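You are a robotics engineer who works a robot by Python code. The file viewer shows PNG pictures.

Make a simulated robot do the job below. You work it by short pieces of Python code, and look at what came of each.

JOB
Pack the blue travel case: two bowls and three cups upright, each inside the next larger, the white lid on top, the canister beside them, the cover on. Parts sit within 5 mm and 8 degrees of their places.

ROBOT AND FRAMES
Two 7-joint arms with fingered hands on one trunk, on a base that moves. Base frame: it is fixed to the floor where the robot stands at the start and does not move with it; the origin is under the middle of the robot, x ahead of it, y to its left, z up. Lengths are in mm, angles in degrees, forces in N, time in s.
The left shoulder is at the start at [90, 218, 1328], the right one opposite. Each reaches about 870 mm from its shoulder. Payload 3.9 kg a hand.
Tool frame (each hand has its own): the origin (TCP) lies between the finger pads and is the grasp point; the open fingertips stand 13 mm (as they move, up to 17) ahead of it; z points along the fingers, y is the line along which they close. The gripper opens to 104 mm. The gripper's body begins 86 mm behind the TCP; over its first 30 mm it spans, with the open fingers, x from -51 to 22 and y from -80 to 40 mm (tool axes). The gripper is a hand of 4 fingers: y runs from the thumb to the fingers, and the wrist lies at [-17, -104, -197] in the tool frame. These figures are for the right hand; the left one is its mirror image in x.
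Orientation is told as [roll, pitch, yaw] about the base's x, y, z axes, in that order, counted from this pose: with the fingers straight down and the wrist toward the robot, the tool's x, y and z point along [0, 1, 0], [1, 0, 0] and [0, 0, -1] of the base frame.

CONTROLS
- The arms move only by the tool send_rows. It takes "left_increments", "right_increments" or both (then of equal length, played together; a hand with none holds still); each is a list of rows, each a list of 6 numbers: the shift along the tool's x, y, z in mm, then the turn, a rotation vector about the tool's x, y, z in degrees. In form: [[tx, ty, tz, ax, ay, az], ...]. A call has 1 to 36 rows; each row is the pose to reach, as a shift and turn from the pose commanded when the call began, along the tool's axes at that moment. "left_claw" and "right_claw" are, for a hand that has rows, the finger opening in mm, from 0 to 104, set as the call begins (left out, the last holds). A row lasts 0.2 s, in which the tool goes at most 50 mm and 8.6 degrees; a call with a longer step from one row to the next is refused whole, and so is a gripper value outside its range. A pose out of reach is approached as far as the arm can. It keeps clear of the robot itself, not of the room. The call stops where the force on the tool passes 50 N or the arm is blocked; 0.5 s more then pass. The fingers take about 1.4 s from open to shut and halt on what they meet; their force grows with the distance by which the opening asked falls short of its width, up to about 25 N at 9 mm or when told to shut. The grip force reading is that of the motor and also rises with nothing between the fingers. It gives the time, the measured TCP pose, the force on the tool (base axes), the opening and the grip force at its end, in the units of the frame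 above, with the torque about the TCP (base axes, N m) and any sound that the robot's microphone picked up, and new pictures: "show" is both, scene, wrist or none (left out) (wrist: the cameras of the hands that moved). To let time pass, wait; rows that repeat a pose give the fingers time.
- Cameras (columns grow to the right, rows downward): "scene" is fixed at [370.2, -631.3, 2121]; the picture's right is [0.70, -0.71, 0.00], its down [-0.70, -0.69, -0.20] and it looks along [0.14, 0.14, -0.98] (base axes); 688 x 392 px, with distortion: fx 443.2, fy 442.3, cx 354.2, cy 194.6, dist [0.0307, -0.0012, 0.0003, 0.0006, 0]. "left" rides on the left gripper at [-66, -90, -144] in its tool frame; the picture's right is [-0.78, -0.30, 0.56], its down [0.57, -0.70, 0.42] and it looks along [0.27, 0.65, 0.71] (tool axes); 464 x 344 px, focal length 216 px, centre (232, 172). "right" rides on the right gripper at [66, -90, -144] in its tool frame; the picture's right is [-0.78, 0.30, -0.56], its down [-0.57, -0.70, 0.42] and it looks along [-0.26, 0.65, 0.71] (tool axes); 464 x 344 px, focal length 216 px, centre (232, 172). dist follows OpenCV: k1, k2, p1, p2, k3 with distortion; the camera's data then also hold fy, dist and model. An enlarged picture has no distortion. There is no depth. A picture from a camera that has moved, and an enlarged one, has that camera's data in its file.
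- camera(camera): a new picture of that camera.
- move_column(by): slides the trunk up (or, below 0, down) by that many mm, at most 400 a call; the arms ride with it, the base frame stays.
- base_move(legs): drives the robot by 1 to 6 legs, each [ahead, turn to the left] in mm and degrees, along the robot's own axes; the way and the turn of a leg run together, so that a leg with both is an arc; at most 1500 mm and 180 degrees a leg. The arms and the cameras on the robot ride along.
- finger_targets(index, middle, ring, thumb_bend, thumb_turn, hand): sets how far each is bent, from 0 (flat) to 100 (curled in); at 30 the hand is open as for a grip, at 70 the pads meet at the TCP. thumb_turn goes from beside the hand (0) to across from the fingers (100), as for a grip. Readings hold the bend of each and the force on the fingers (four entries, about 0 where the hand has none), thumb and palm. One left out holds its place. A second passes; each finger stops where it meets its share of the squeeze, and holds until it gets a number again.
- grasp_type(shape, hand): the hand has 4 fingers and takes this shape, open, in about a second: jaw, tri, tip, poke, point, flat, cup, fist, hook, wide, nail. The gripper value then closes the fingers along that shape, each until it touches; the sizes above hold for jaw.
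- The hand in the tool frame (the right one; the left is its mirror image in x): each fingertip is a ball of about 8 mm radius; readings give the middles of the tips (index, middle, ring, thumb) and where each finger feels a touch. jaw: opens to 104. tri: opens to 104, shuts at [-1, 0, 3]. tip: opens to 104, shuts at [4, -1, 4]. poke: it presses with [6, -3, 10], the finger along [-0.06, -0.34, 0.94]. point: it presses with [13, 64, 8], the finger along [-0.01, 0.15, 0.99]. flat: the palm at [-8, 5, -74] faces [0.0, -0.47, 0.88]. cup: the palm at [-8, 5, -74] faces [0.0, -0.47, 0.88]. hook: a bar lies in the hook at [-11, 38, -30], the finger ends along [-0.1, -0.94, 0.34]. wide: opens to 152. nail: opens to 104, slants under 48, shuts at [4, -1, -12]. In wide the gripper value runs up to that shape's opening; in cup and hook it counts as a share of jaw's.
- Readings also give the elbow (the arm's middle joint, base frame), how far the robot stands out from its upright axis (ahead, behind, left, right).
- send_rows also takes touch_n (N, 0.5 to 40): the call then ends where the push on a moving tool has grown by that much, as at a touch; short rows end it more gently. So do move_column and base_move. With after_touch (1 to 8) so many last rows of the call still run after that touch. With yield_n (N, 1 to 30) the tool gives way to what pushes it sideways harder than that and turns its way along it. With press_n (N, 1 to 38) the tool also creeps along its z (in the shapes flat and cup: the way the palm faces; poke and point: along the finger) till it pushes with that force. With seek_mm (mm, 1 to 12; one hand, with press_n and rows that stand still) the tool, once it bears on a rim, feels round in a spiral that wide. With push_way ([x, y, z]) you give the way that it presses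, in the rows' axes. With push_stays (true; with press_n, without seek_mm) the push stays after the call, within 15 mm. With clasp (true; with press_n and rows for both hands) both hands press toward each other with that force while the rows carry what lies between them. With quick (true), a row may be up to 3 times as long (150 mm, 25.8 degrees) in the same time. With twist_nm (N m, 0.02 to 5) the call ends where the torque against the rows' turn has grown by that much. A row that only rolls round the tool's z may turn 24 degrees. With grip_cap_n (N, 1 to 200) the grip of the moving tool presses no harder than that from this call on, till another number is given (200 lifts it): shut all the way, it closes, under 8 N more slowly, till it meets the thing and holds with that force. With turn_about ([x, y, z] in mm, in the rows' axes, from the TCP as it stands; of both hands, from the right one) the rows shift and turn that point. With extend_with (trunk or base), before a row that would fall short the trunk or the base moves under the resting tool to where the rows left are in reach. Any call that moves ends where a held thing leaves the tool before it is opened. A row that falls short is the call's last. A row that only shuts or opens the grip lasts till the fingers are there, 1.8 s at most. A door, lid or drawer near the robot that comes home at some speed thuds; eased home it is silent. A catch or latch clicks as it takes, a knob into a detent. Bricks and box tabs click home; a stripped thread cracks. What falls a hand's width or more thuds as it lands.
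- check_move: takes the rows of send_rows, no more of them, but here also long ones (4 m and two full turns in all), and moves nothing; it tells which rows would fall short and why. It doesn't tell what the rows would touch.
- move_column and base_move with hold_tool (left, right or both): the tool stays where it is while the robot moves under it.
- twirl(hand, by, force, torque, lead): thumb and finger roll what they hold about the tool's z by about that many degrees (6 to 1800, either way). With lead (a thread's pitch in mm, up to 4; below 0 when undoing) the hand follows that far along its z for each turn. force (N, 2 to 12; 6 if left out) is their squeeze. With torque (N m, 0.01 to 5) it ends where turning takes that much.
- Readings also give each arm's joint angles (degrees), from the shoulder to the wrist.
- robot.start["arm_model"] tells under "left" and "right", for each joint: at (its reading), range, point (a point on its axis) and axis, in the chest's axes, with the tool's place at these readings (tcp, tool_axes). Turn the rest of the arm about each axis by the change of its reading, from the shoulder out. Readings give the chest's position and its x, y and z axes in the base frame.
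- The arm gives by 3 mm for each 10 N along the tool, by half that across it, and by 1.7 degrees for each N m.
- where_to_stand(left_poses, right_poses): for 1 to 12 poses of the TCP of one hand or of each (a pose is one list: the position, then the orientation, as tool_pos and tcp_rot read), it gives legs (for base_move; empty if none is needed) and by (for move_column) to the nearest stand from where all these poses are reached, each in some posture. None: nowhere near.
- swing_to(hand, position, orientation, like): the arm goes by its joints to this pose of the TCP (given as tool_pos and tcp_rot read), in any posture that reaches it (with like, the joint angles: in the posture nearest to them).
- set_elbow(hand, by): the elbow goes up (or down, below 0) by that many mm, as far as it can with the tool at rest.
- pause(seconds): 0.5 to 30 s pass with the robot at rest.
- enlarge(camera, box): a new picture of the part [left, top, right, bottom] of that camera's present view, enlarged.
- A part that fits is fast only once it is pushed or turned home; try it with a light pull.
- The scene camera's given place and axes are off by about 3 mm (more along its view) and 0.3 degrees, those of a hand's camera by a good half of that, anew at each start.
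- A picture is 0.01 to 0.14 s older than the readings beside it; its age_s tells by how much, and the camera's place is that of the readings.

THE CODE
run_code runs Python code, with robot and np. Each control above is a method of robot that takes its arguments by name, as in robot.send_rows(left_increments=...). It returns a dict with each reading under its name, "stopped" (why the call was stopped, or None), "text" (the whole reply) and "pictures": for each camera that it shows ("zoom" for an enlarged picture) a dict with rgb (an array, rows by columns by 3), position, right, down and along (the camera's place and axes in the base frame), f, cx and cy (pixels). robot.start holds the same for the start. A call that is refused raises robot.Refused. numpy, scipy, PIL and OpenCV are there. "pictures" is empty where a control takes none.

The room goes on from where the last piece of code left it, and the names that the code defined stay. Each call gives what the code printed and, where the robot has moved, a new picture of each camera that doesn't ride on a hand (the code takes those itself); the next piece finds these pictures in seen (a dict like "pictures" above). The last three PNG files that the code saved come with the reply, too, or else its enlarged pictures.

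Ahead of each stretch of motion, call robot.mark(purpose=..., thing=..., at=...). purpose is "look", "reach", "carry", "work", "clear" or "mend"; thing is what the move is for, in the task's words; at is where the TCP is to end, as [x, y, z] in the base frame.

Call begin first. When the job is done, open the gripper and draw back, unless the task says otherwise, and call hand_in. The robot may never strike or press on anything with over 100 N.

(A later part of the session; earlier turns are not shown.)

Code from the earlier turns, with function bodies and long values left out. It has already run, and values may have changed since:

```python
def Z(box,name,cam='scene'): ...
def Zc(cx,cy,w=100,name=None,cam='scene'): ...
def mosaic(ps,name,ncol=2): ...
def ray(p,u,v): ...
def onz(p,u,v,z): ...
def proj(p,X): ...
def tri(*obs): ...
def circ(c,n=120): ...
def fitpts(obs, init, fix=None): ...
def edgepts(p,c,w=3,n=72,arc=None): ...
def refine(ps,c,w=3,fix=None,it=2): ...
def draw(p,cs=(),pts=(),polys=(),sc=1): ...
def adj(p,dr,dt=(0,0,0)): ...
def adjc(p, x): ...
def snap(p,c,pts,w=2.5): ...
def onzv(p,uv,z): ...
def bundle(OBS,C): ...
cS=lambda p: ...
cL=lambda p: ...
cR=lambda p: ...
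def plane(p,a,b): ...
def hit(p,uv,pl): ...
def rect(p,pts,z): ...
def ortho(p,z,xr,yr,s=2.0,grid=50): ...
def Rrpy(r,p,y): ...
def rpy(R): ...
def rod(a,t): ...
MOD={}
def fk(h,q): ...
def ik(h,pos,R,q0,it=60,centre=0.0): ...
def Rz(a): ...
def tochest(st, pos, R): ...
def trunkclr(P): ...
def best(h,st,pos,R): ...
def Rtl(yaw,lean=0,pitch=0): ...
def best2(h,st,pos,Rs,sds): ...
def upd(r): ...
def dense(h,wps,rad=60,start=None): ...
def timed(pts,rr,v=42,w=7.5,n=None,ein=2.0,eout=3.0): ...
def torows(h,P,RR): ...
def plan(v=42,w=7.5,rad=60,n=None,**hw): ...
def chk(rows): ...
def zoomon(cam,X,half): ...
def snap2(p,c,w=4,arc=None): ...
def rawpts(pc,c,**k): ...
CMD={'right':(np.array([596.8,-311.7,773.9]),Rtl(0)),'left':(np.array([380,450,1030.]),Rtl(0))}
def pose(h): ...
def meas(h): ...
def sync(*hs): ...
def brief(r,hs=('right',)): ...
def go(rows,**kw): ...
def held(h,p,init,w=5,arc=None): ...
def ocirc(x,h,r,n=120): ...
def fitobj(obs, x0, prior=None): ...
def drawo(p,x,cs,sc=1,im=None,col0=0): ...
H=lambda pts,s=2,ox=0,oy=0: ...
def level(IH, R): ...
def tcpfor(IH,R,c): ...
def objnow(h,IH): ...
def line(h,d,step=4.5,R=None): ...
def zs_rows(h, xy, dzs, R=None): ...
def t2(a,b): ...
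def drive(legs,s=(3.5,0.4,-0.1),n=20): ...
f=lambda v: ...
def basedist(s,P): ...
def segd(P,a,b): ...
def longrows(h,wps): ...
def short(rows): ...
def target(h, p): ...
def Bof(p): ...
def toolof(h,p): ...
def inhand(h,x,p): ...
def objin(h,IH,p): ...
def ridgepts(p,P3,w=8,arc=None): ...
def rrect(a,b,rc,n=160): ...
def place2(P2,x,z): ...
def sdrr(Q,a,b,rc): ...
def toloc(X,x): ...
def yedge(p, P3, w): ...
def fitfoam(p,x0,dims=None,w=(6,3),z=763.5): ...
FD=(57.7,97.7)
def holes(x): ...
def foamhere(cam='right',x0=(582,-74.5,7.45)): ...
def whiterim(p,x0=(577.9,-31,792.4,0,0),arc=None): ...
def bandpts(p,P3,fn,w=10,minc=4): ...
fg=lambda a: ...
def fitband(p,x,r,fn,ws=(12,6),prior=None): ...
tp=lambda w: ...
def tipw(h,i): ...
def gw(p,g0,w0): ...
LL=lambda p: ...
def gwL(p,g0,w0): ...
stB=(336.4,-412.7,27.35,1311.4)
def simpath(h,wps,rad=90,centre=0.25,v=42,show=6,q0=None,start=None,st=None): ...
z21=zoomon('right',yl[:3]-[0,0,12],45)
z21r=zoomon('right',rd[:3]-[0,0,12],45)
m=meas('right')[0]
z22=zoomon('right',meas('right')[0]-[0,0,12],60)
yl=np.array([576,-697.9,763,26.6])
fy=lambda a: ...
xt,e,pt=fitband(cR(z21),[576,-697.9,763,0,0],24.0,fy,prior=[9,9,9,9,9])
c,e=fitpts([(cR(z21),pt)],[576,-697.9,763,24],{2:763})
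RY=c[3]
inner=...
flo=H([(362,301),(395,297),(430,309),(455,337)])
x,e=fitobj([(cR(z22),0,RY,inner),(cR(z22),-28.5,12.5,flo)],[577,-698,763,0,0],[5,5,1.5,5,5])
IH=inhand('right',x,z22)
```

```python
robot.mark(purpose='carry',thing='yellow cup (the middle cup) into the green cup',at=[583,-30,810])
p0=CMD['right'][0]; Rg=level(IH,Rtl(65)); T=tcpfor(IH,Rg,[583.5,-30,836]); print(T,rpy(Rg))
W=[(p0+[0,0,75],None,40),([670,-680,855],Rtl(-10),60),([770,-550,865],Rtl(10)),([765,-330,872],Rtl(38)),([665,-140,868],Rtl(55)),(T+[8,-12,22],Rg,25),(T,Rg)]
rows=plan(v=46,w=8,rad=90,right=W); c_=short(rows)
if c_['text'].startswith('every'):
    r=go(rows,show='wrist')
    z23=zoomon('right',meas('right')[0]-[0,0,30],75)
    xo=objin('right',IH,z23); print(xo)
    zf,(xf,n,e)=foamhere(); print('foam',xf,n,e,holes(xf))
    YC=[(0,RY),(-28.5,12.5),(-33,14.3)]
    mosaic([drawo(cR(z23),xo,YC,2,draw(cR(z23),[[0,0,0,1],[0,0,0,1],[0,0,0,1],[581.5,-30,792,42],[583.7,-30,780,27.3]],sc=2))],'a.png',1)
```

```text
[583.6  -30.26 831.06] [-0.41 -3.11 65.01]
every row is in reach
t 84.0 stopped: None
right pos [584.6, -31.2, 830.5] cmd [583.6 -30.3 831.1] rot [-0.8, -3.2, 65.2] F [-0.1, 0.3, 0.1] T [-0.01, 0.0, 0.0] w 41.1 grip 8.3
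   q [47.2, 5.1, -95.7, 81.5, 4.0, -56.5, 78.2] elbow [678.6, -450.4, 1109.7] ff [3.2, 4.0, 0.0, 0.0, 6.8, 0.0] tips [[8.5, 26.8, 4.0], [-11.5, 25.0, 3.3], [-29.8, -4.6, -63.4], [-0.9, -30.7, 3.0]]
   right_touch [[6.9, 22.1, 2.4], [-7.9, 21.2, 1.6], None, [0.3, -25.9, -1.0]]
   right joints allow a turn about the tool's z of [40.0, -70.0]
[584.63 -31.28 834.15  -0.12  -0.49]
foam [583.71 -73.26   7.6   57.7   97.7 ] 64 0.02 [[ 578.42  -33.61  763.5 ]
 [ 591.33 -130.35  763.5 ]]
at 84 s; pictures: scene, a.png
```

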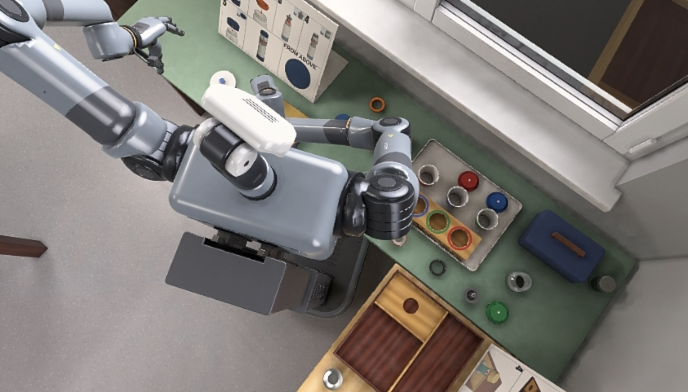

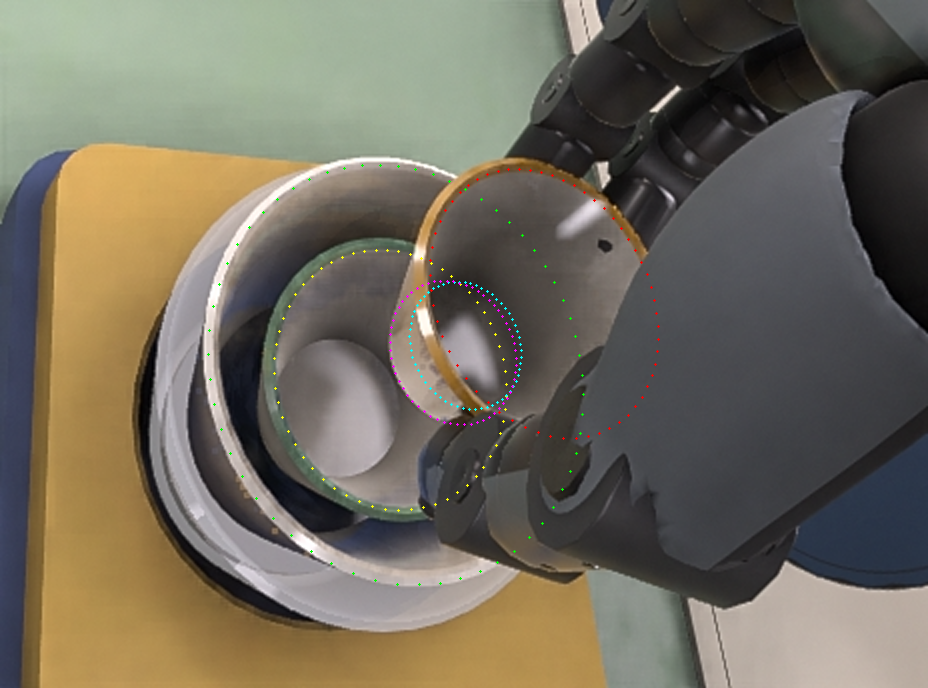

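```python
p0=CMD['right'][0]; dz=meas('right')[0][2]-810.3
r=go(plan(v=12,right=[(p0+[-0.7,1.4,-dz],None)]))
```

```text
t 85.4 stopped: None
right pos [583.8, -28.5, 810.5] cmd [582.9 -28.9 810.9] rot [-0.6, -3.4, 65.1] F [-0.2, 0.5, -0.2] T [-0.02, 0.0, 0.03] w 41.1 grip 7.8
   q [46.7, 3.5, -97.5, 77.2, 2.9, -53.7, 80.2] elbow [671.2, -448.6, 1110.2] ff [3.3, 3.9, 0.0, 0.0, 6.8, 0.0] tips [[8.5, 26.8, 4.0], [-11.5, 25.0, 3.3], [-29.8, -4.6, -63.4], [-0.9, -30.7, 3.0]]
   right_touch [[7.4, 21.6, 2.2], [-8.7, 20.4, 1.9], None, [0.1, -25.9, -0.6]]
   right joints allow a turn about the tool's z of [30.0, -80.0]
at 85 s; pictures: scene
```

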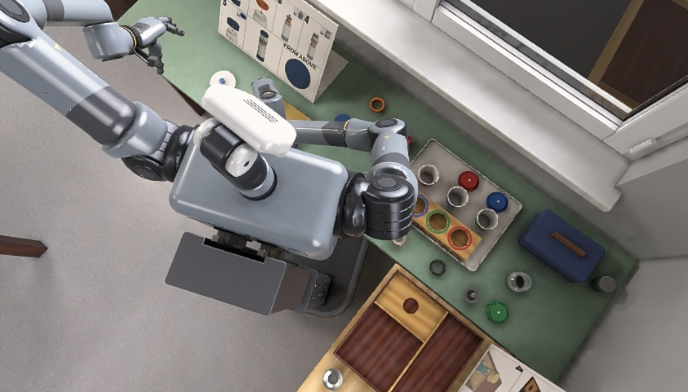

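```python
robot.mark(purpose='clear',thing='yellow cup (the middle cup)',at=[592,-42,855])
p0=CMD['right'][0]
rows=plan(v=25,right=[(p0+[0,0,22],None,15),(p0+[8,-14,45],Rtl(62))])
rows['right_increments']=[[0]*6]*2+rows['right_increments']
r=go(rows,right_claw=64,show='wrist')
z24=zoomon('right',[581,-30,778],55); z24l=Z([395,135,464,215],None,'left')
zf,(xf,n,e)=foamhere(); print('foam',xf,n,e,holes(xf))
print('L',gwL(LL(z24l),[583.4,-30.3],[581.3,-30.6]))
print('yellow',fitband(cR(z24),[584,-29,784,0,0],RY,fy)[:2],'white',whiterim(cR(z24),(582,-29,792.4,0,0)))
mosaic([draw(cR(z24),sc=1.5),draw(cL(z24l),sc=1.5)],'a.png')
```

```text
t 88.4 stopped: None
right pos [591.7, -43.3, 854.2] cmd [590.9 -42.9 855.9] rot [-0.1, -0.3, 62.2] F [0.9, -0.6, -0.3] T [0.0, 0.0, 0.0] w 62.6 grip 0.1
   q [48.5, 7.9, -92.7, 88.3, 9.3, -62.4, 76.7] elbow [692.6, -460.5, 1117.6] ff [0.1, 0.0, 0.0, 0.0, 0.1, 0.1] tips [[9.5, 39.9, 4.3], [-10.9, 40.2, 4.2], [-30.0, -7.4, -53.9], [0.4, -40.6, 3.4]]
   right joints allow a turn about the tool's z of [40.0, -50.0]
foam [583.94 -72.45   7.72  57.7   97.7 ] 75 0.16 [[ 578.57  -32.81  763.5 ]
 [ 591.68 -129.53  763.5 ]]
L (array([584.2, -30.6, 780. ,  27.3]), 0.16, array([581.2, -30.9, 792. ,  42. ]), 0.21)
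yellow (array([584.4, -27.5, 782.1,   0.3,   0.2]), 0.12) white (array([582. , -27.8, 792.4,  42. ]), 0.3, 67)
at 88 s; pictures: scene, a.png
```

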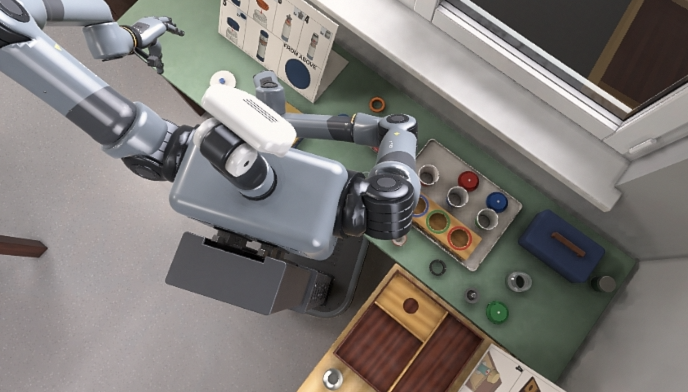

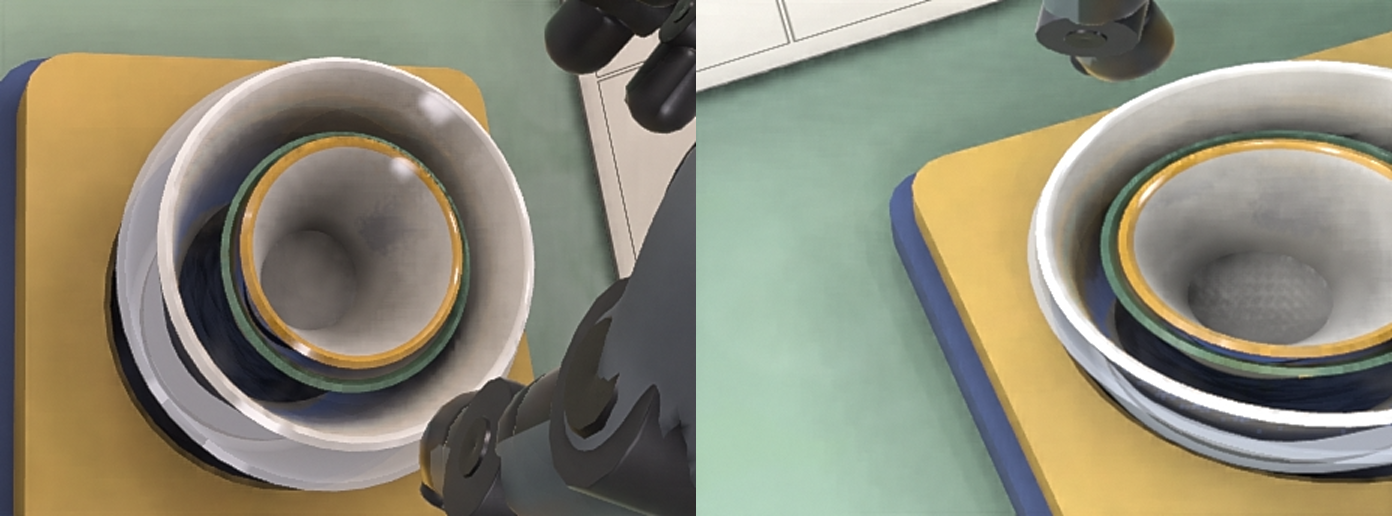

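```python
robot.mark(purpose='reach',thing='red cup (the smallest cup)',at=[570,-625,761])
yaw=-15
W=[([670,-140,872],Rtl(54)),([765,-330,872],Rtl(36)),([760,-540,860],Rtl(8)),([640,-622,845],Rtl(yaw+4),60),([568,-624,835],Rtl(yaw),30),([568,-624,761.7],Rtl(yaw))]
pts,rr=dense('right',W,90); rows={'right_increments':torows('right',*timed(pts,rr,48,8,None,2.0,5.0))}; c_=short(rows); print(len(rows['right_increments']))
if c_['text'].startswith('every'):
    r=go(rows,right_claw=66,show='wrist')
    z25=zoomon('right',meas('right')[0]-[0,0,12],60)
    rd=np.array([570.1,-625,763,23.1])
    mosaic([draw(cR(z25),[rd,np.r_[rd[:2],734.5,8.7]],sc=2)],'a.png',1)
```

```text
every row is in reach
21
t 92.9 stopped: None
right pos [569.4, -625.4, 760.7] cmd [ 568.  -624.   761.7] rot [-0.1, -0.1, -14.6] F [0.1, 0.2, 0.2] T [0.0, 0.0, -0.02] w 64.3 grip 0.1
   q [-10.7, 71.2, -94.5, 116.1, -40.9, -79.1, 154.4] elbow [584.5, -832.7, 1196.3] ff [0.1, 0.0, 0.0, 0.1, 0.1, 0.0] tips [[9.5, 39.9, 4.3], [-11.0, 40.8, 3.4], [-30.0, -7.4, -53.9], [0.3, -42.2, 3.0]]
   right joints allow a turn about the tool's z of [130.0, -150.0]
at 93 s; pictures: scene, a.png
```

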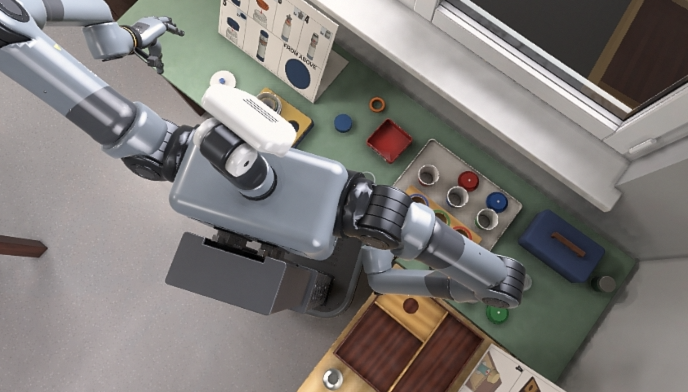

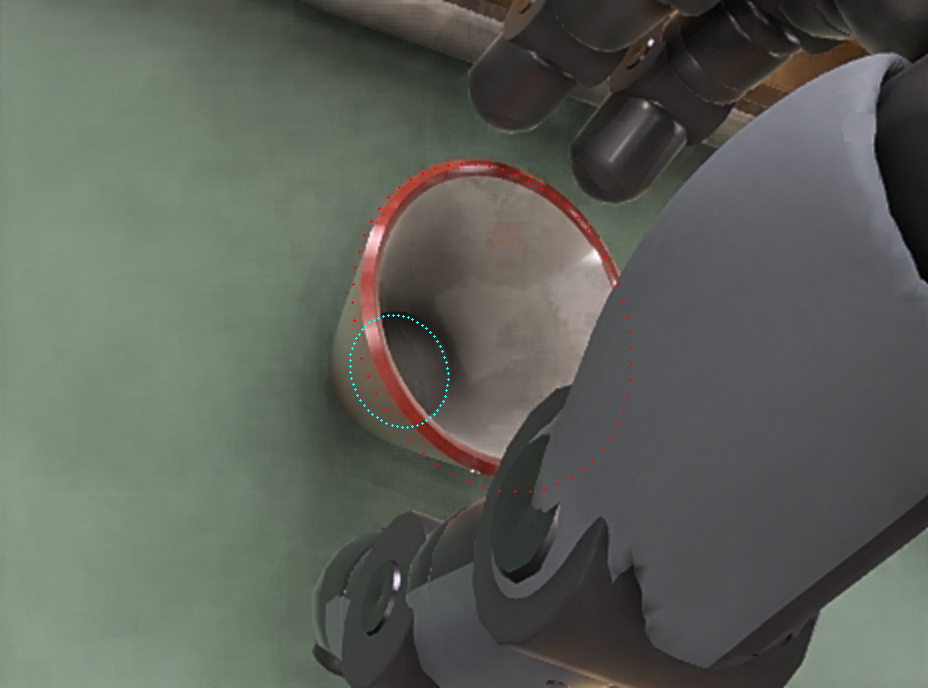

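```python
fr=lambda a:(a[...,0]-a[...,1])
xt,e,pt=fitband(cR(z21r),[570.2,-625,763,0,0],20.6,fr,prior=[9,9,9,9,9]); c,e=fitpts([(cR(z21r),pt)],[570,-625,763,20.6],{2:763}); print(c,e); RRD=c[3]
print('now',fitband(cR(z25),[571,-625,763,0,0],RRD,fr,prior=[9,9,1,2,2])[:2])
r=go({'right_increments':[[0]*6]*4},right_claw=0,grip_cap_n=8,show='wrist')
z26=zoomon('right',meas('right')[0]-[0,0,12],60)
x,e,pt=fitband(cR(z26),[570.5,-625,763.5,0,0],RRD,fr,prior=[9,9,1.5,4,4]); print(x,e,len(pt))
IH=inhand('right',x,z26); print(IH)
RC=[(0,RRD),(-28.5,8.7),(-33,10.6)]
mosaic([drawo(cR(z26),x,RC,2)],'a.png',1)
```

```text
[ 570.3 -624.8  763.    20.6] 0.24
now (array([ 571.1, -625.1,  763.8,    0.8,    0.4]), 0.22)
t 95.2 stopped: None
right pos [569.5, -625.4, 760.7] cmd [ 568.  -624.   761.7] rot [-0.1, -0.1, -14.6] F [-0.3, 0.5, 0.1] T [-0.01, -0.01, 0.01] w 34.3 grip 6.0
   q [-10.6, 71.2, -94.5, 116.1, -40.9, -79.1, 154.3] elbow [584.5, -832.7, 1196.3] ff [2.6, 2.0, 0.0, 0.0, 4.5, 0.0] tips [[9.6, 24.3, 4.1], [-11.0, 23.6, 3.9], [-29.6, -7.2, -60.8], [0.0, -27.4, 2.8]]
   right_mean force [0.07, 0.03, 0.01]
   right_touch [[7.8, 19.5, 1.9], [-7.8, 18.1, 1.7], None, [0.8, -21.3, 1.7]]
   right joints allow a turn about the tool's z of [130.0, -150.0]
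[ 570.3 -624.   767.5    0.7    3.6] 0.25 43
(array([ 1.33, -1.55, -8.29]), array([ 0.  ,  0.07, -1.  ]))
at 95 s; pictures: scene, a.png
```

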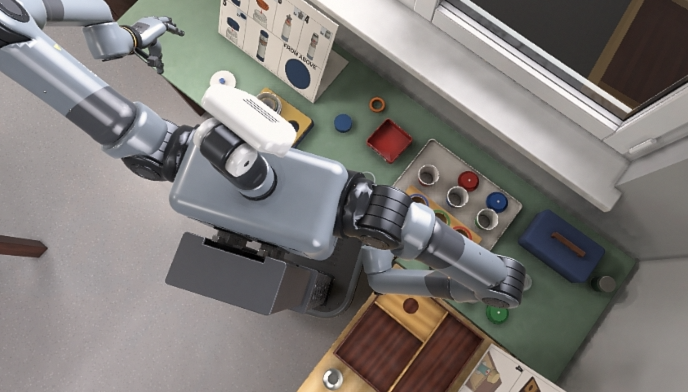

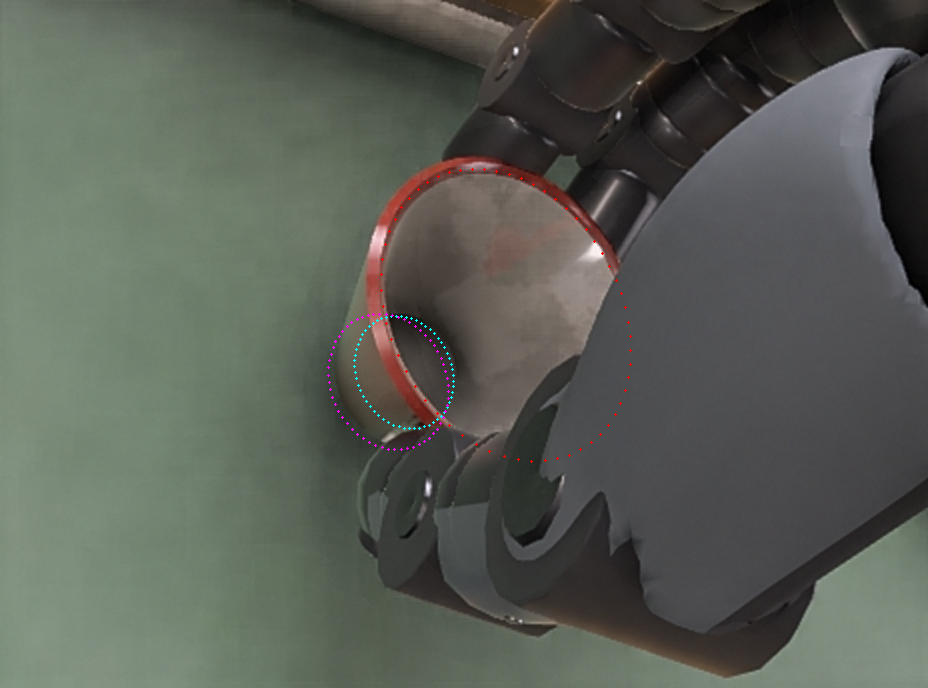

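```python
robot.mark(purpose='carry',thing='red cup (the smallest cup) into the yellow cup',at=[584,-29,809])
IH=(np.array([0.3,-0.5,-4.5]),np.array([0,0.03,-1.])/np.hypot(.03,1))
p0=CMD['right'][0]; Rg=level(IH,Rtl(65)); T=tcpfor(IH,Rg,[583.3,-28.7,834]); print(T,rpy(Rg))
W=[(p0+[0,0,75],None,40),([670,-620,855],Rtl(-8),60),([765,-530,865],Rtl(12)),([765,-330,872],Rtl(38)),([665,-140,868],Rtl(55)),(T+[8,-12,22],Rg,25),(T,Rg)]
rows=plan(v=46,w=8,rad=90,right=W); rows['right_increments']=[[0]*6]*2+rows['right_increments']; c_=short(rows)
if c_['text'].startswith('every'):
    r=go(rows,show='wrist')
    z27=zoomon('right',meas('right')[0]-[0,0,28],62)
    xo=objin('right',IH,z27); print(xo)
    zf,(xf,n,e)=foamhere(); print('foam',xf,n,e,holes(xf))
    print('red',fitband(cR(z27),xo,RRD,fr,prior=[9,9,1.5,3,3])[:2]); print('yellow',fitband(cR(z27),[584,-28.5,782.5,0,0],RY,fy,prior=[9,9,.3,.5,.5])[:2])
    mosaic([drawo(cR(z27),xo,RC,2,draw(cR(z27),[[0,0,0,1],[0,0,0,1],[0,0,0,1],[581.5,-29,792,42],[583.8,-28.7,782.5,RY]],sc=2))],'a.png',1)
```

```text
[583.84 -28.25 829.52] [ 0.   -1.72 65.  ]
every row is in reach
t 100.5 stopped: None
right pos [583.1, -28.6, 828.6] cmd [583.8 -28.3 829.5] rot [-0.1, -1.8, 65.3] F [0.2, 0.3, -0.4] T [-0.01, 0.0, -0.01] w 31.8 grip 8.3
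   q [47.2, 4.3, -94.9, 80.5, 6.3, -55.9, 76.4] elbow [674.1, -449.4, 1108.0] ff [4.5, 3.4, 0.0, 0.0, 7.5, 0.0] tips [[8.9, 22.9, 3.7], [-11.9, 21.8, 4.0], [-30.3, -3.3, -64.4], [0.0, -27.4, 2.8]]
   right_touch [[6.6, 19.7, 2.1], [-9.3, 18.2, 2.3], None, [0.5, -22.1, -1.2]]
   right joints allow a turn about the tool's z of [30.0, -60.0]
[583.51 -29.31 831.75  -0.01  -0.3 ]
foam [584.19 -73.35   7.62  57.7   97.7 ] 64 0.07 [[ 578.89  -33.7   763.5 ]
 [ 591.83 -130.44  763.5 ]]
red (array([584.1, -28.9, 832.6,  -1.5,  -0.5]), 0.17)
yellow (array([584.5, -28.5, 782.8,  -0.3,  -1.8]), 0.33)
at 100 s; pictures: scene, a.png
```

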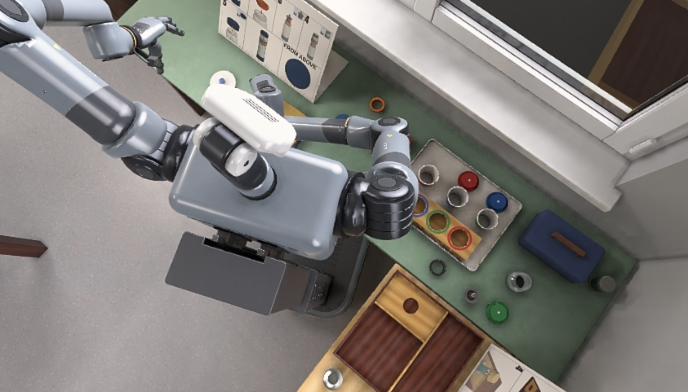

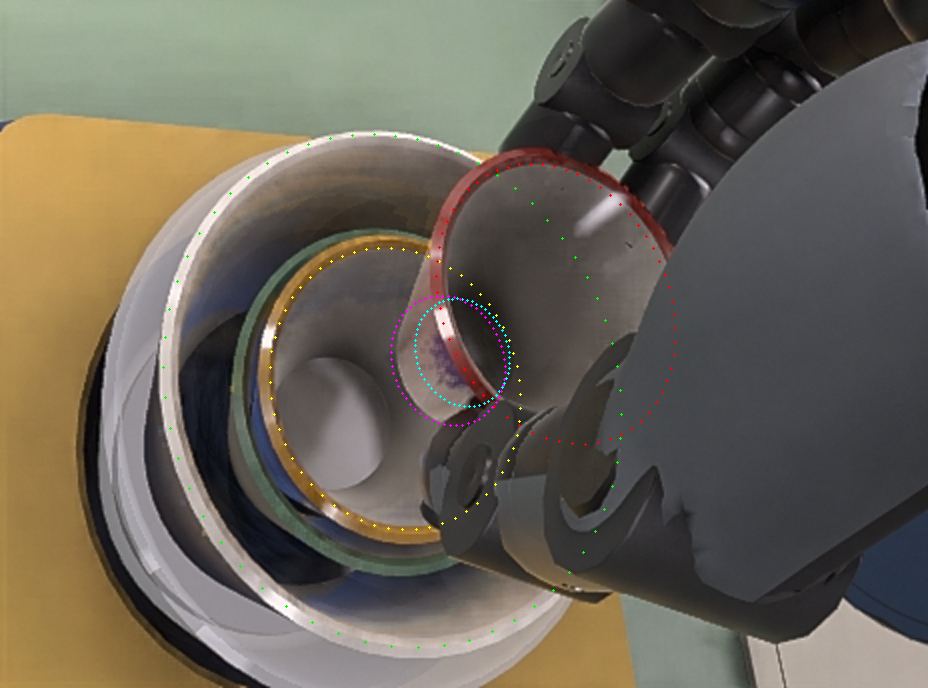

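```python
p0=CMD['right'][0]; dz=meas('right')[0][2]-807.5
r=go(plan(v=12,right=[(p0+[0.3,0.2,-dz],None)]))
robot.mark(purpose='clear',thing='red cup (the smallest cup)',at=[590,-38,845])
p0=CMD['right'][0]
rows=plan(v=25,right=[(p0+[0,0,20],None,15),(p0+[4,-8,38],Rtl(58))])
rows['right_increments']=[[0]*6]*2+rows['right_increments']
r=go(rows,right_claw=54,show='wrist')
z28=zoomon('right',[581,-30,778],60); z28l=Z([395,135,464,215],None,'left')
zf,(xf,n,e)=foamhere(); print('foam',xf,n,e,holes(xf))
print('L',gwL(LL(z28l),[583.4,-30.3],[581.3,-30.6]))
print('red',fitband(cR(z28),[584,-29,786,0,0],RRD,fr)[:2],'white',whiterim(cR(z28),(582,-29,792.4,0,0)))
mosaic([draw(cR(z28),sc=1.5),draw(cL(z28l),sc=1.5)],'a.png')
```

```text
t 101.8 stopped: None
right pos [584.3, -28.2, 807.7] cmd [584.1 -28.1 808.4] rot [-0.1, -1.8, 65.3] F [0.2, -1.1, -0.8] T [0.03, 0.01, 0.01] w 31.8 grip 8.8
   q [45.6, 2.9, -95.8, 75.9, 4.6, -52.9, 77.2] elbow [664.6, -447.2, 1105.3] ff [4.6, 3.4, 0.0, 0.1, 7.4, 0.1] tips [[8.9, 22.9, 3.7], [-11.9, 21.8, 4.0], [-30.3, -3.3, -64.4], [0.0, -27.4, 2.8]]
   right_touch [[7.5, 19.7, 2.1], [-9.3, 18.6, 2.2], None, [-0.2, -22.1, -1.1]]
   right joints allow a turn about the tool's z of [30.0, -60.0]
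t 104.7 stopped: None
right pos [588.3, -36.5, 846.1] cmd [588.1 -36.1 846.4] rot [-0.1, -0.2, 58.0] F [-0.2, 0.8, -0.5] T [0.01, 0.0, -0.02] w 53.9 grip 0.0
   q [46.8, 4.6, -92.4, 84.1, 7.6, -64.3, 79.3] elbow [676.9, -454.2, 1111.6] ff [0.1, 0.0, 0.0, 0.0, 0.0, 0.0] tips [[10.1, 35.4, 3.4], [-11.1, 35.7, 3.5], [-29.8, -6.2, -54.7], [-0.3, -36.6, 3.0]]
   right joints allow a turn about the tool's z of [30.0, -60.0]
foam [584.   -73.6    7.56  57.7   97.7 ] 73 0.06 [[ 578.74  -33.95  763.5 ]
 [ 591.58 -130.7   763.5 ]]
L (array([584.8, -30.5, 780. ,  27.3]), 0.21, array([581.4, -30.9, 792. ,  42. ]), 0.4)
red (array([583.6, -28.5, 785.5,   0.8,   0.5]), 0.16) white (array([581.7, -29.1, 792.4,  42. ]), 0.25, 63)
at 105 s; pictures: scene, a.png
```

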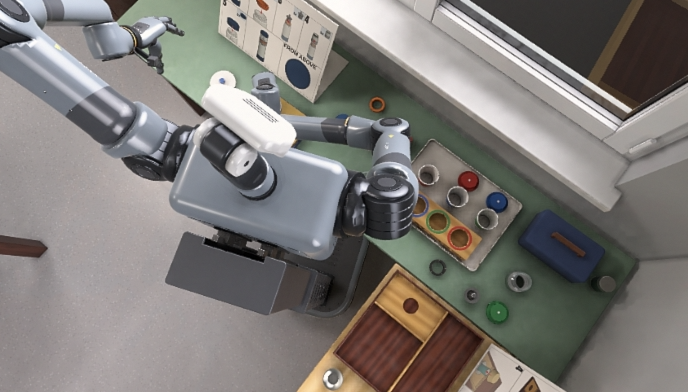

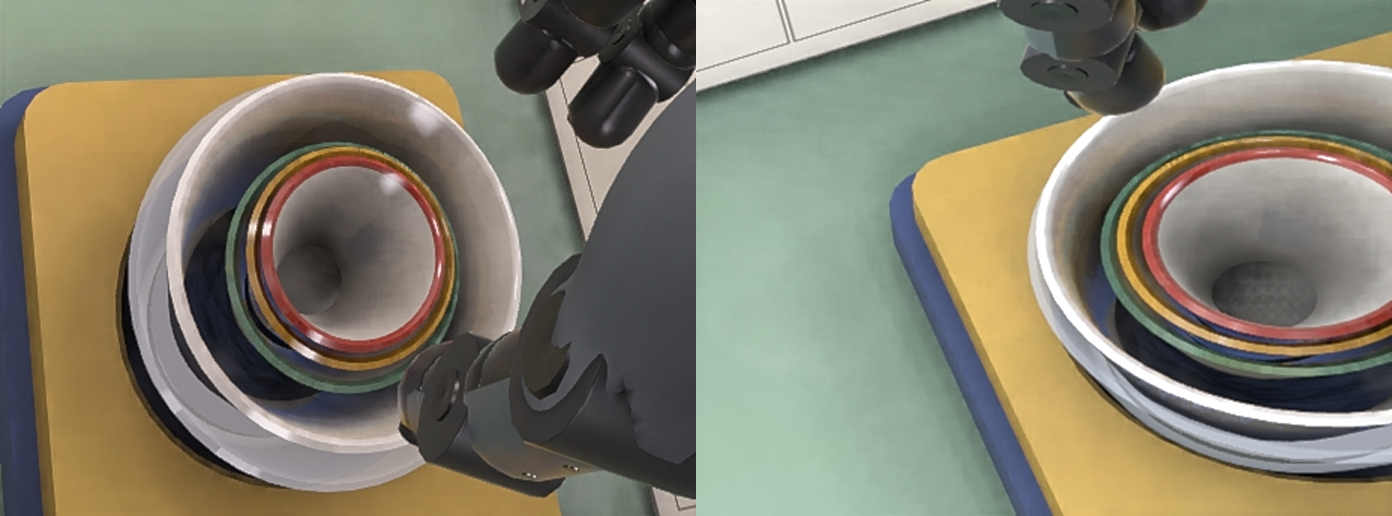

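```python
u=np.array([np.cos(np.radians(46)),np.sin(np.radians(46)),0]); cc=np.array([576.7,-34.5,783.0])
robot.mark(purpose='mend',thing='nested bowls and cups (centre them in the pocket)',at=(cc-7*u).round().tolist())
rows=plan(v=20,rad=15,right=[(cc+4*u+[0,0,32],Rtl(46)),(cc+4*u,Rtl(46))]); short(rows)
r=go(rows,right_claw=104,show='wrist')
print(tipw('right',0),tipw('right',1),tipw('right',3))
z29l=Z([395,135,464,215],None,'left'); print('L',gwL(LL(z29l),[583.4,-30.3],[581.3,-30.6]))
z29=zoomon('right',[581,-30,775],85)
mosaic([draw(cR(z29),[[581.5,-29.3,792.4,42]],sc=1.5),draw(cL(z29l),sc=1.5)],'a.png')
```

```text
every row is in reach
t 106.1 stopped: None
right pos [578.7, -33.2, 781.8] cmd [579.5 -31.6 783. ] rot [-0.2, 0.2, 46.1] F [-0.6, -0.2, 0.4] T [0.0, 0.01, 0.0] w 103.2 grip 0.2
   q [43.7, -4.8, -98.4, 67.0, 4.5, -63.6, 94.1] elbow [636.0, -425.9, 1095.8] ff [0.1, 0.1, 0.0, 0.0, 0.1, 0.0] tips [[11.3, 58.9, 3.7], [-11.7, 59.8, 3.9], [-29.8, -6.2, -54.7], [-0.1, -60.2, 0.8]]
   right joints allow a turn about the tool's z of [10.0, -90.0]
[611.4   17.06 777.86] [628.6    1.76 777.73] [537.03 -76.65 781.21]
L (array([584.8, -30.5, 780. ,  27.3]), 0.37, array([581.1, -30.9, 792. ,  42. ]), 0.58)
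at 106 s; pictures: scene, a.png
```

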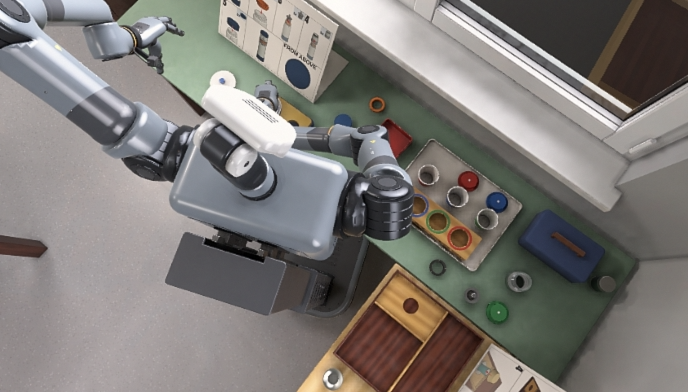

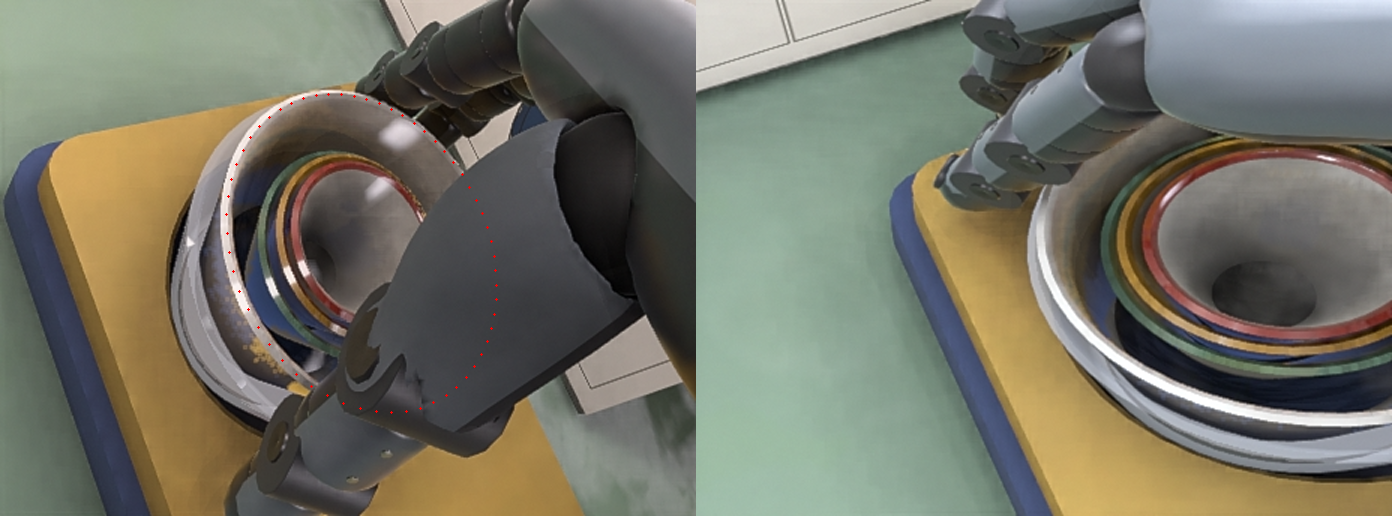

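```python
r=go({'right_increments':[[0,-s,0,0,0,0] for s in (2.2,4.2,5.8,7.1,8)]},show='wrist')
z30l=Z([395,135,464,215],None,'left'); print('L',gwL(LL(z30l),[582,-33],[578.5,-33.5]))
z30=zoomon('right',[578,-33,775],85)
zf,(xf,n,e)=foamhere(); print('foam',xf,n,e,holes(xf))
print('red',fitband(cR(z30),[581,-32,785.5,0,0],RRD,fr,prior=[9,9,.3,2,2])[:2],'white',whiterim(cR(z30),(579,-32,792.4,0,0),arc=(80,250)))
print('red before',fitband(cR(z29),[583.6,-28.5,785.5,0,0],RRD,fr,prior=[9,9,.3,2,2])[:2],'white',whiterim(cR(z29),(582,-29,792.4,0,0),arc=(80,250)), holes(fitfoam(cR(z29),[583,-73.5,7.45],FD,w=(9,3))[0]))
mosaic([draw(cR(z30),[[578,-33,792.4,42]],sc=1.5),draw(cL(z30l),sc=1.5)],'a.png')
```

```text
t 107.4 stopped: None
right pos [574.1, -38.3, 782.5] cmd [573.9 -37.4 783. ] rot [-0.1, 0.1, 46.1] F [-0.5, 0.3, 0.0] T [0.04, -0.01, 0.0] w 103.2 grip 0.0
   q [43.1, -4.0, -98.7, 68.6, 3.6, -64.5, 94.5] elbow [633.2, -433.2, 1093.3] ff [0.9, 0.0, 0.1, 0.0, 0.0, 0.0] tips [[11.8, 60.5, 1.5], [-11.7, 59.8, 3.9], [-29.8, -6.2, -54.7], [-0.1, -60.2, 0.8]]
   right_touch [[9.9, 45.7, -13.0], None, None, None]
   right joints allow a turn about the tool's z of [10.0, -80.0]
L (array([581.8, -34.3, 780. ,  27.3]), 0.77, array([578.4, -34.7, 792. ,  42. ]), 0.16)
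foam [582.19 -72.88   7.6   57.7   97.7 ] 83 0.1 [[ 576.9   -33.23  763.5 ]
 [ 589.81 -129.97  763.5 ]]
red (array([579.5, -31.7, 785.5,   0.3,  -0.4]), 0.16) white (array([577.7, -32.3, 792.4,  42. ]), 0.18, 29)
red before (array([583.3, -27.8, 785.5,   0.4,  -0.5]), 0.2) white (array([581.5, -28.4, 792.4,  42. ]), 0.17, 30) [[ 577.89  -33.01  763.5 ]
 [ 591.04 -129.73  763.5 ]]
at 107 s; pictures: scene, a.png
```

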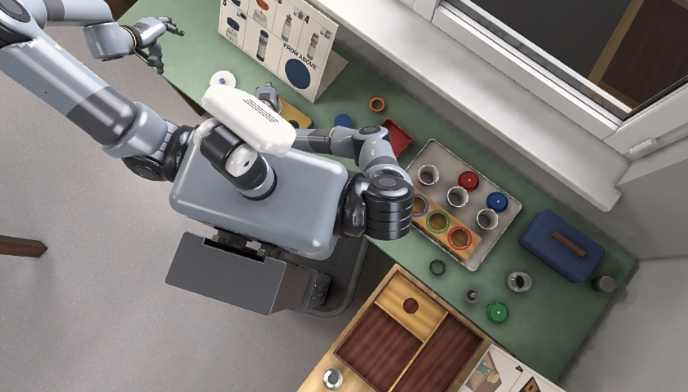

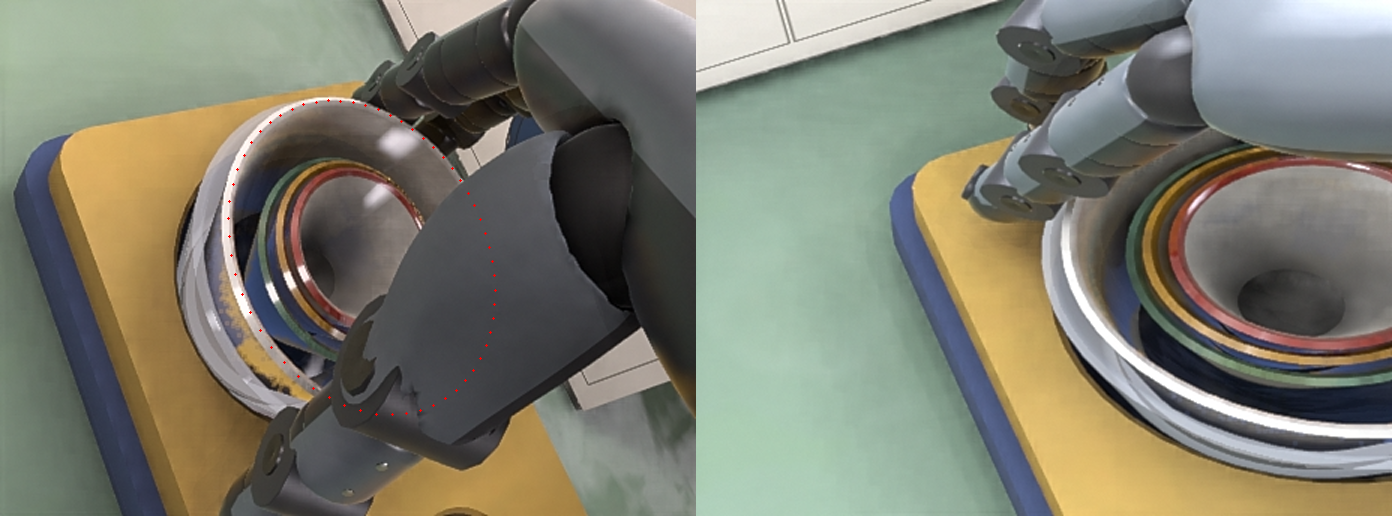

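```python
robot.mark(purpose='clear',thing='nested bowls and cups',at=[582,-38,850])
p0=CMD['right'][0]
r=go(plan(v=25,rad=12,right=[(p0+4*u+[0,0,8],None),(p0+4*u+[0,0,40],None),(p0+[12,-8,70],Rtl(50))]),show='wrist')
z31=zoomon('right',[578,-33,778],60); z31l=Z([395,135,464,215],None,'left')
zf,(xf,n,e)=foamhere(); print('foam',xf,n,e,holes(xf))
print('red',fitband(cR(z31),[581,-32,785.5,0,0],RRD,fr)[:2],'white',whiterim(cR(z31),(579,-32,792.4,0,0)))
print('L',gwL(LL(z31l),[582,-33],[578.5,-33.5]))
zk=zoomon('left',[542,155,745],25)
mosaic([draw(cR(z31),[[578,-33.5,785.5,47]],sc=1.5),draw(cL(z31l),sc=1.5),draw(zk,sc=1.5)],'a.png')
for yaw in (10,30,50):
    W=[([520,155,900],Rtl(yaw),80),([542,155,800],Rtl(yaw),1),([542,155,755],Rtl(yaw),1),([542,155,830],Rtl(yaw),30),([578,-33,840],Rtl(yaw),30),([578,-33,805],Rtl(yaw))]
    print(yaw); simpath('left',W,show=5); short(longrows('left',[(w[0],w[1]) for w in W]))
```

```text
t 108.9 stopped: None
right pos [584.7, -47.2, 852.5] cmd [585.9 -45.4 853. ] rot [0.0, 0.0, 49.9] F [0.3, -0.7, -0.6] T [-0.01, 0.02, 0.01] w 103.2 grip 0.0
   q [47.9, 4.4, -94.0, 86.3, 7.5, -71.1, 88.5] elbow [679.2, -447.1, 1114.4] ff [0.0, 0.1, 0.0, 0.0, 0.0, 0.0] tips [[11.8, 60.0, 2.6], [-11.7, 59.8, 3.9], [-29.8, -6.2, -54.7], [-0.1, -60.2, 0.8]]
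   right joints allow a turn about the tool's z of [30.0, -70.0]
foam [582.62 -74.48   7.47  57.7   97.7 ] 91 0.1 [[ 577.42  -34.82  763.5 ]
 [ 590.11 -131.59  763.5 ]]
red (array([579.5, -33.2, 785.7,   0.8,   0.9]), 0.14) white (array([577.8, -33.7, 792.4,  42. ]), 0.28, 72)
L (array([581.9, -34.3, 780. ,  27.3]), 0.2, array([578.6, -34.6, 792. ,  42. ]), 0.24)
10
    [ 470.  161. 1019.] [ -15.  142.  -34.  118. -120.  -10. -113.] 0.0 [ 257.   17. 1520.]
    [535. 155. 832.] [ -66.  147.    9.   88.  -87.  -32. -148.] 259.7 [ 355.   63. 1437.]
    [555.  88. 834.] [ -66.  147.   11.   98.  -69.  -31. -166.] 245.1 [ 356.   63. 1437.]
    [578. -33. 805.] [ -66.  147.   11.  112.  -47.  -46. -172.] 352.5 [ 356.   63. 1437.]
rows 16 min margin 0 max step 28 max err 423.6
left hand would fall short: row 1, 2, 3, 4, 5, 6 (row 1: joint 1, 2 at its end (1 is at the shoulder); short by 13.0 mm and 1.0 degrees; the last pose is in reach with the trunk moved by 50.0 mm; with extend_with the robot looks for a place from which the rows are in reach)
30
    [ 470.  161. 1019.] [ -14.  141.  -34.  118. -119.   -8. -113.] 0.0 [ 254.   17. 1519.]
    [535. 155. 832.] [  -1.   83.  -37.   97. -133.   20. -140.] 0.1 [ 184.   80. 1259.]
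    [555.  88. 834.] [  -0.   80.  -37.  108. -150.   32. -123.] 0.0 [ 187.   78. 1244.]
    [578. -33. 805.] [  -2.   63.  -39.  117. -164.   50. -116.] 43.4 [ 195.   45. 1163.]
rows 16 min margin 0 max step 18 max err 43.4
left hand would fall short: row 5, 6 (row 5: the arm would meet the other arm; short by 51.0 mm and 0.0 degrees; the last pose is in reach with the trunk moved by 50.0 mm; with extend_with the robot looks for a place from which the rows are in reach)
50
    [ 470.  161. 1019.] [ -13.  141.  -35.  119. -117.   -7. -114.] 0.0 [ 250.   17. 1519.]
    [535. 155. 832.] [  10.   84.  -48.  104. -154.   38.  -99.] 0.0 [ 206.   91. 1268.]
    [555.  88. 834.] [   6.   78.  -42.  113. -160.   50.  -97.] 0.0 [ 204.   82. 1235.]
    [578. -33. 805.] [  39.   66.  -84.  118. -164.   68.  -69.] 41.3 [ 318.   97. 1222.]
rows 16 min margin 0 max step 15 max err 46.6
left hand would fall short: row 5, 6 (row 5: the arm would meet the other arm; short by 78.0 mm and 0.0 degrees; the last pose is in reach with the trunk moved by -150.0 mm; with extend_with the robot looks for a place from which the rows are in reach)
at 109 s; pictures: scene, a.png
```

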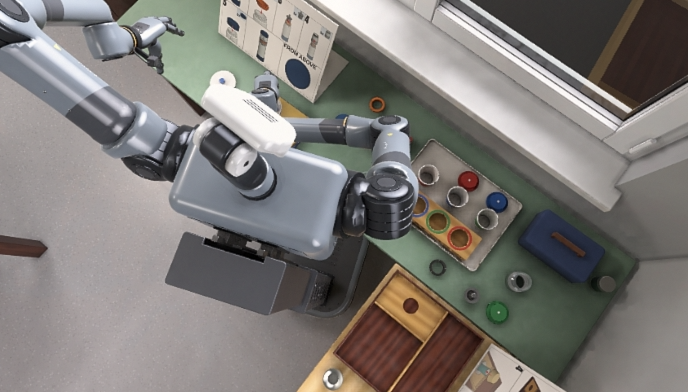

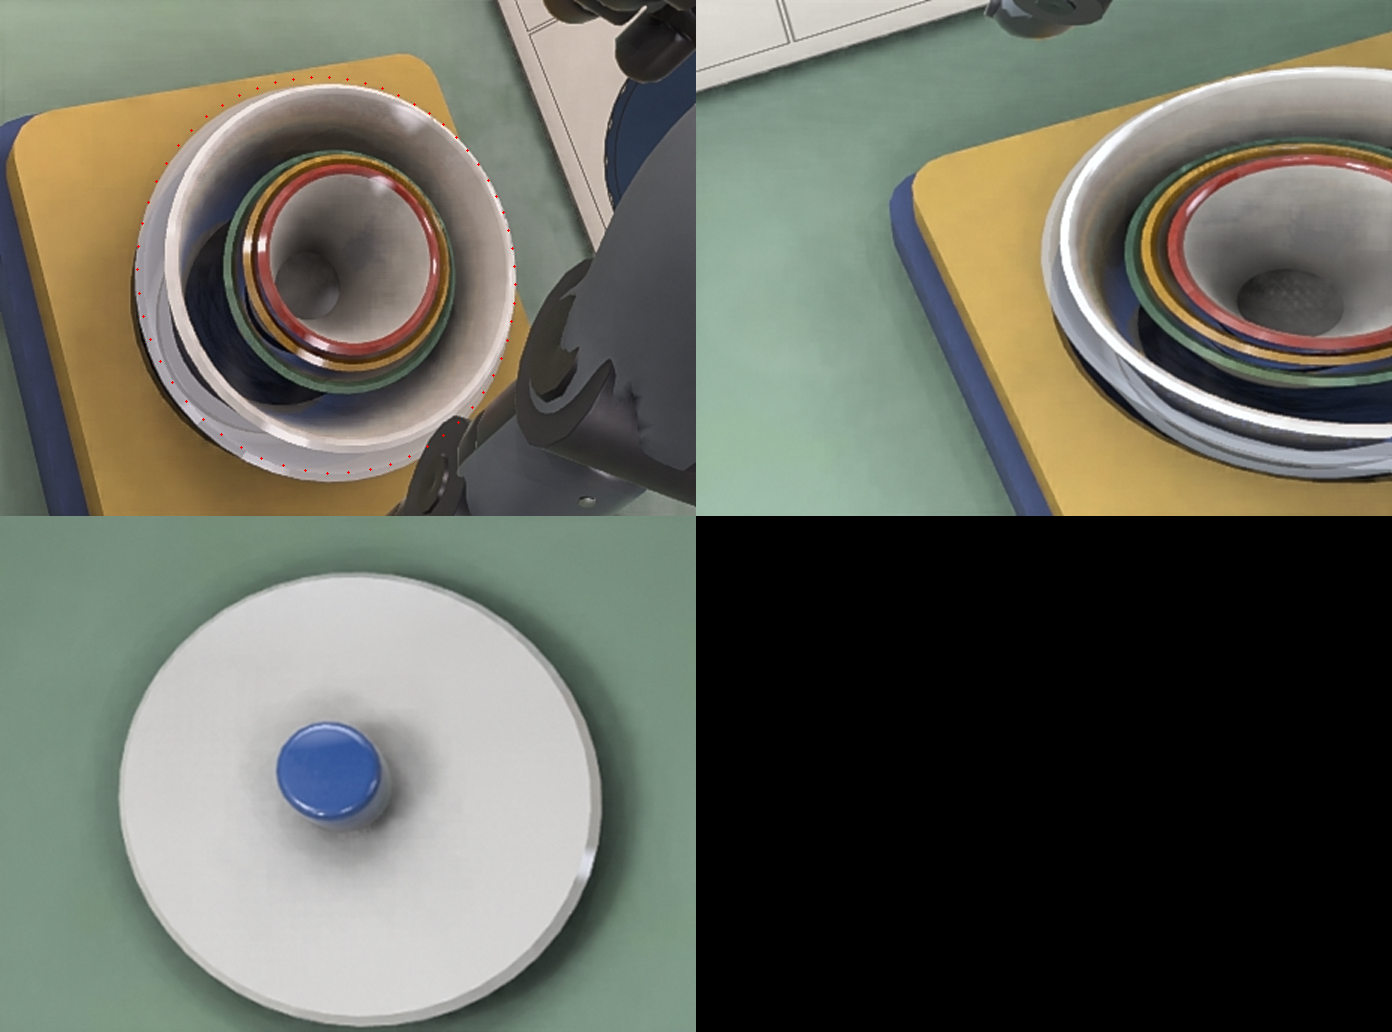

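```python
rng=np.random.default_rng(0)
def sols(h,st,pos,R,n=14):
    lo,hi=MOD[h]['rng'].T; pc,Rc=tochest(st,pos,R); out=[]
    for k in range(n):
        q,e,P=ik(h,pc,Rc,lo+(hi-lo)*rng.uniform(.15,.85,7),70,0.6)
        if e<1 and not any(np.abs(q-o[1]).max()<25 for o in out): out.append((min((q-lo).min(),(hi-q).min()),q,(Rz(st[2])@P[3]+[st[0],st[1],st[3]]),trunkclr(P)))
    return sorted(out,key=lambda o:-o[0])
for nm,pos in (('pick',[542,155,755]),('place',[578,-33.5,808])):
    for yaw in (10,35,60,85):
        for o in sols('left',stB,pos,Rtl(yaw))[:3]: print(nm,yaw,'mg',round(o[0]),o[1].round(),o[2].round(),round(o[3]))
```

```text
pick 10 mg 64 [  5.  70. -58.  80. -23.   3.  89.] [ 204.   67. 1193.] 341
pick 10 mg 52 [-14.  39.  -8.  92.  50. -38. -21.] [ 177.  -43. 1086.] 262
pick 10 mg 45 [ -12.   42.   -5.   72. -101.   34.  127.] [ 182.  -24. 1096.] 276
pick 35 mg 53 [ -5.  64. -46.  91.  -4. -23.  81.] [ 182.   41. 1165.] 314
pick 35 mg 47 [-16.  24.  -4.  94.  16. -40.  12.] [ 190. -106. 1051.] 200
pick 35 mg 17 [   4.   70.  -42.   86. -147.   21. -130.] [ 206.   68. 1195.] 325
pick 60 mg 51 [-10.  50. -34.  93.  -5. -46.  86.] [ 178.   -4. 1114.] 272
pick 60 mg 50 [-16.  27. -13.  92.  -9. -47.  58.] [ 190.  -95. 1055.] 210
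pick 60 mg 3 [ 67. -20. 126.  92. -14. -40. -72.] [ 561. -181. 1171.] 181
pick 85 mg 51 [-10.  30. -20.  89. -14. -64.  89.] [ 211.  -74. 1055.] 216
pick 85 mg 15 [  51.   67. -101.   88. -149.   55.  -50.] [ 348.  103. 1249.] 311
pick 85 mg 1 [ 72. -22. 132.  86. -40. -17. -30.] [ 571. -191. 1189.] 186
place 10 mg 28 [  3.  70. -63. 116. -11. -33.  76.] [ 195.   62. 1190.] 219
place 10 mg 27 [-13.  58. -44. 117.  -1. -36.  50.] [ 156.    8. 1142.] 210
place 10 mg 26 [-22.  41. -30. 118.   7. -42.  25.] [ 138.  -66. 1096.] 192
place 35 mg 28 [-19.  42. -38. 116. -16. -53.  65.] [ 149.  -57. 1093.] 163
place 60 mg 32 [-21.  25. -35. 112. -28. -68.  77.] [ 170. -130. 1054.] 120
place 60 mg 5 [  65.   57. -111.  115. -159.   72.  -45.] [ 413.   90. 1265.] 185
place 85 mg 32 [-20.   9. -30. 105. -38. -81.  88.] [ 214. -193. 1032.] 84
place 85 mg 26 [  72.   48. -116.  106. -138.   77.  -25.] [ 466.   65. 1270.] 202
place 85 mg 19 [ -24.   -0.  -10.  118.  145.   77. -118.] [ 217. -234. 1036.] 66
at 109 s; pictures: none, as the robot has not moved
```

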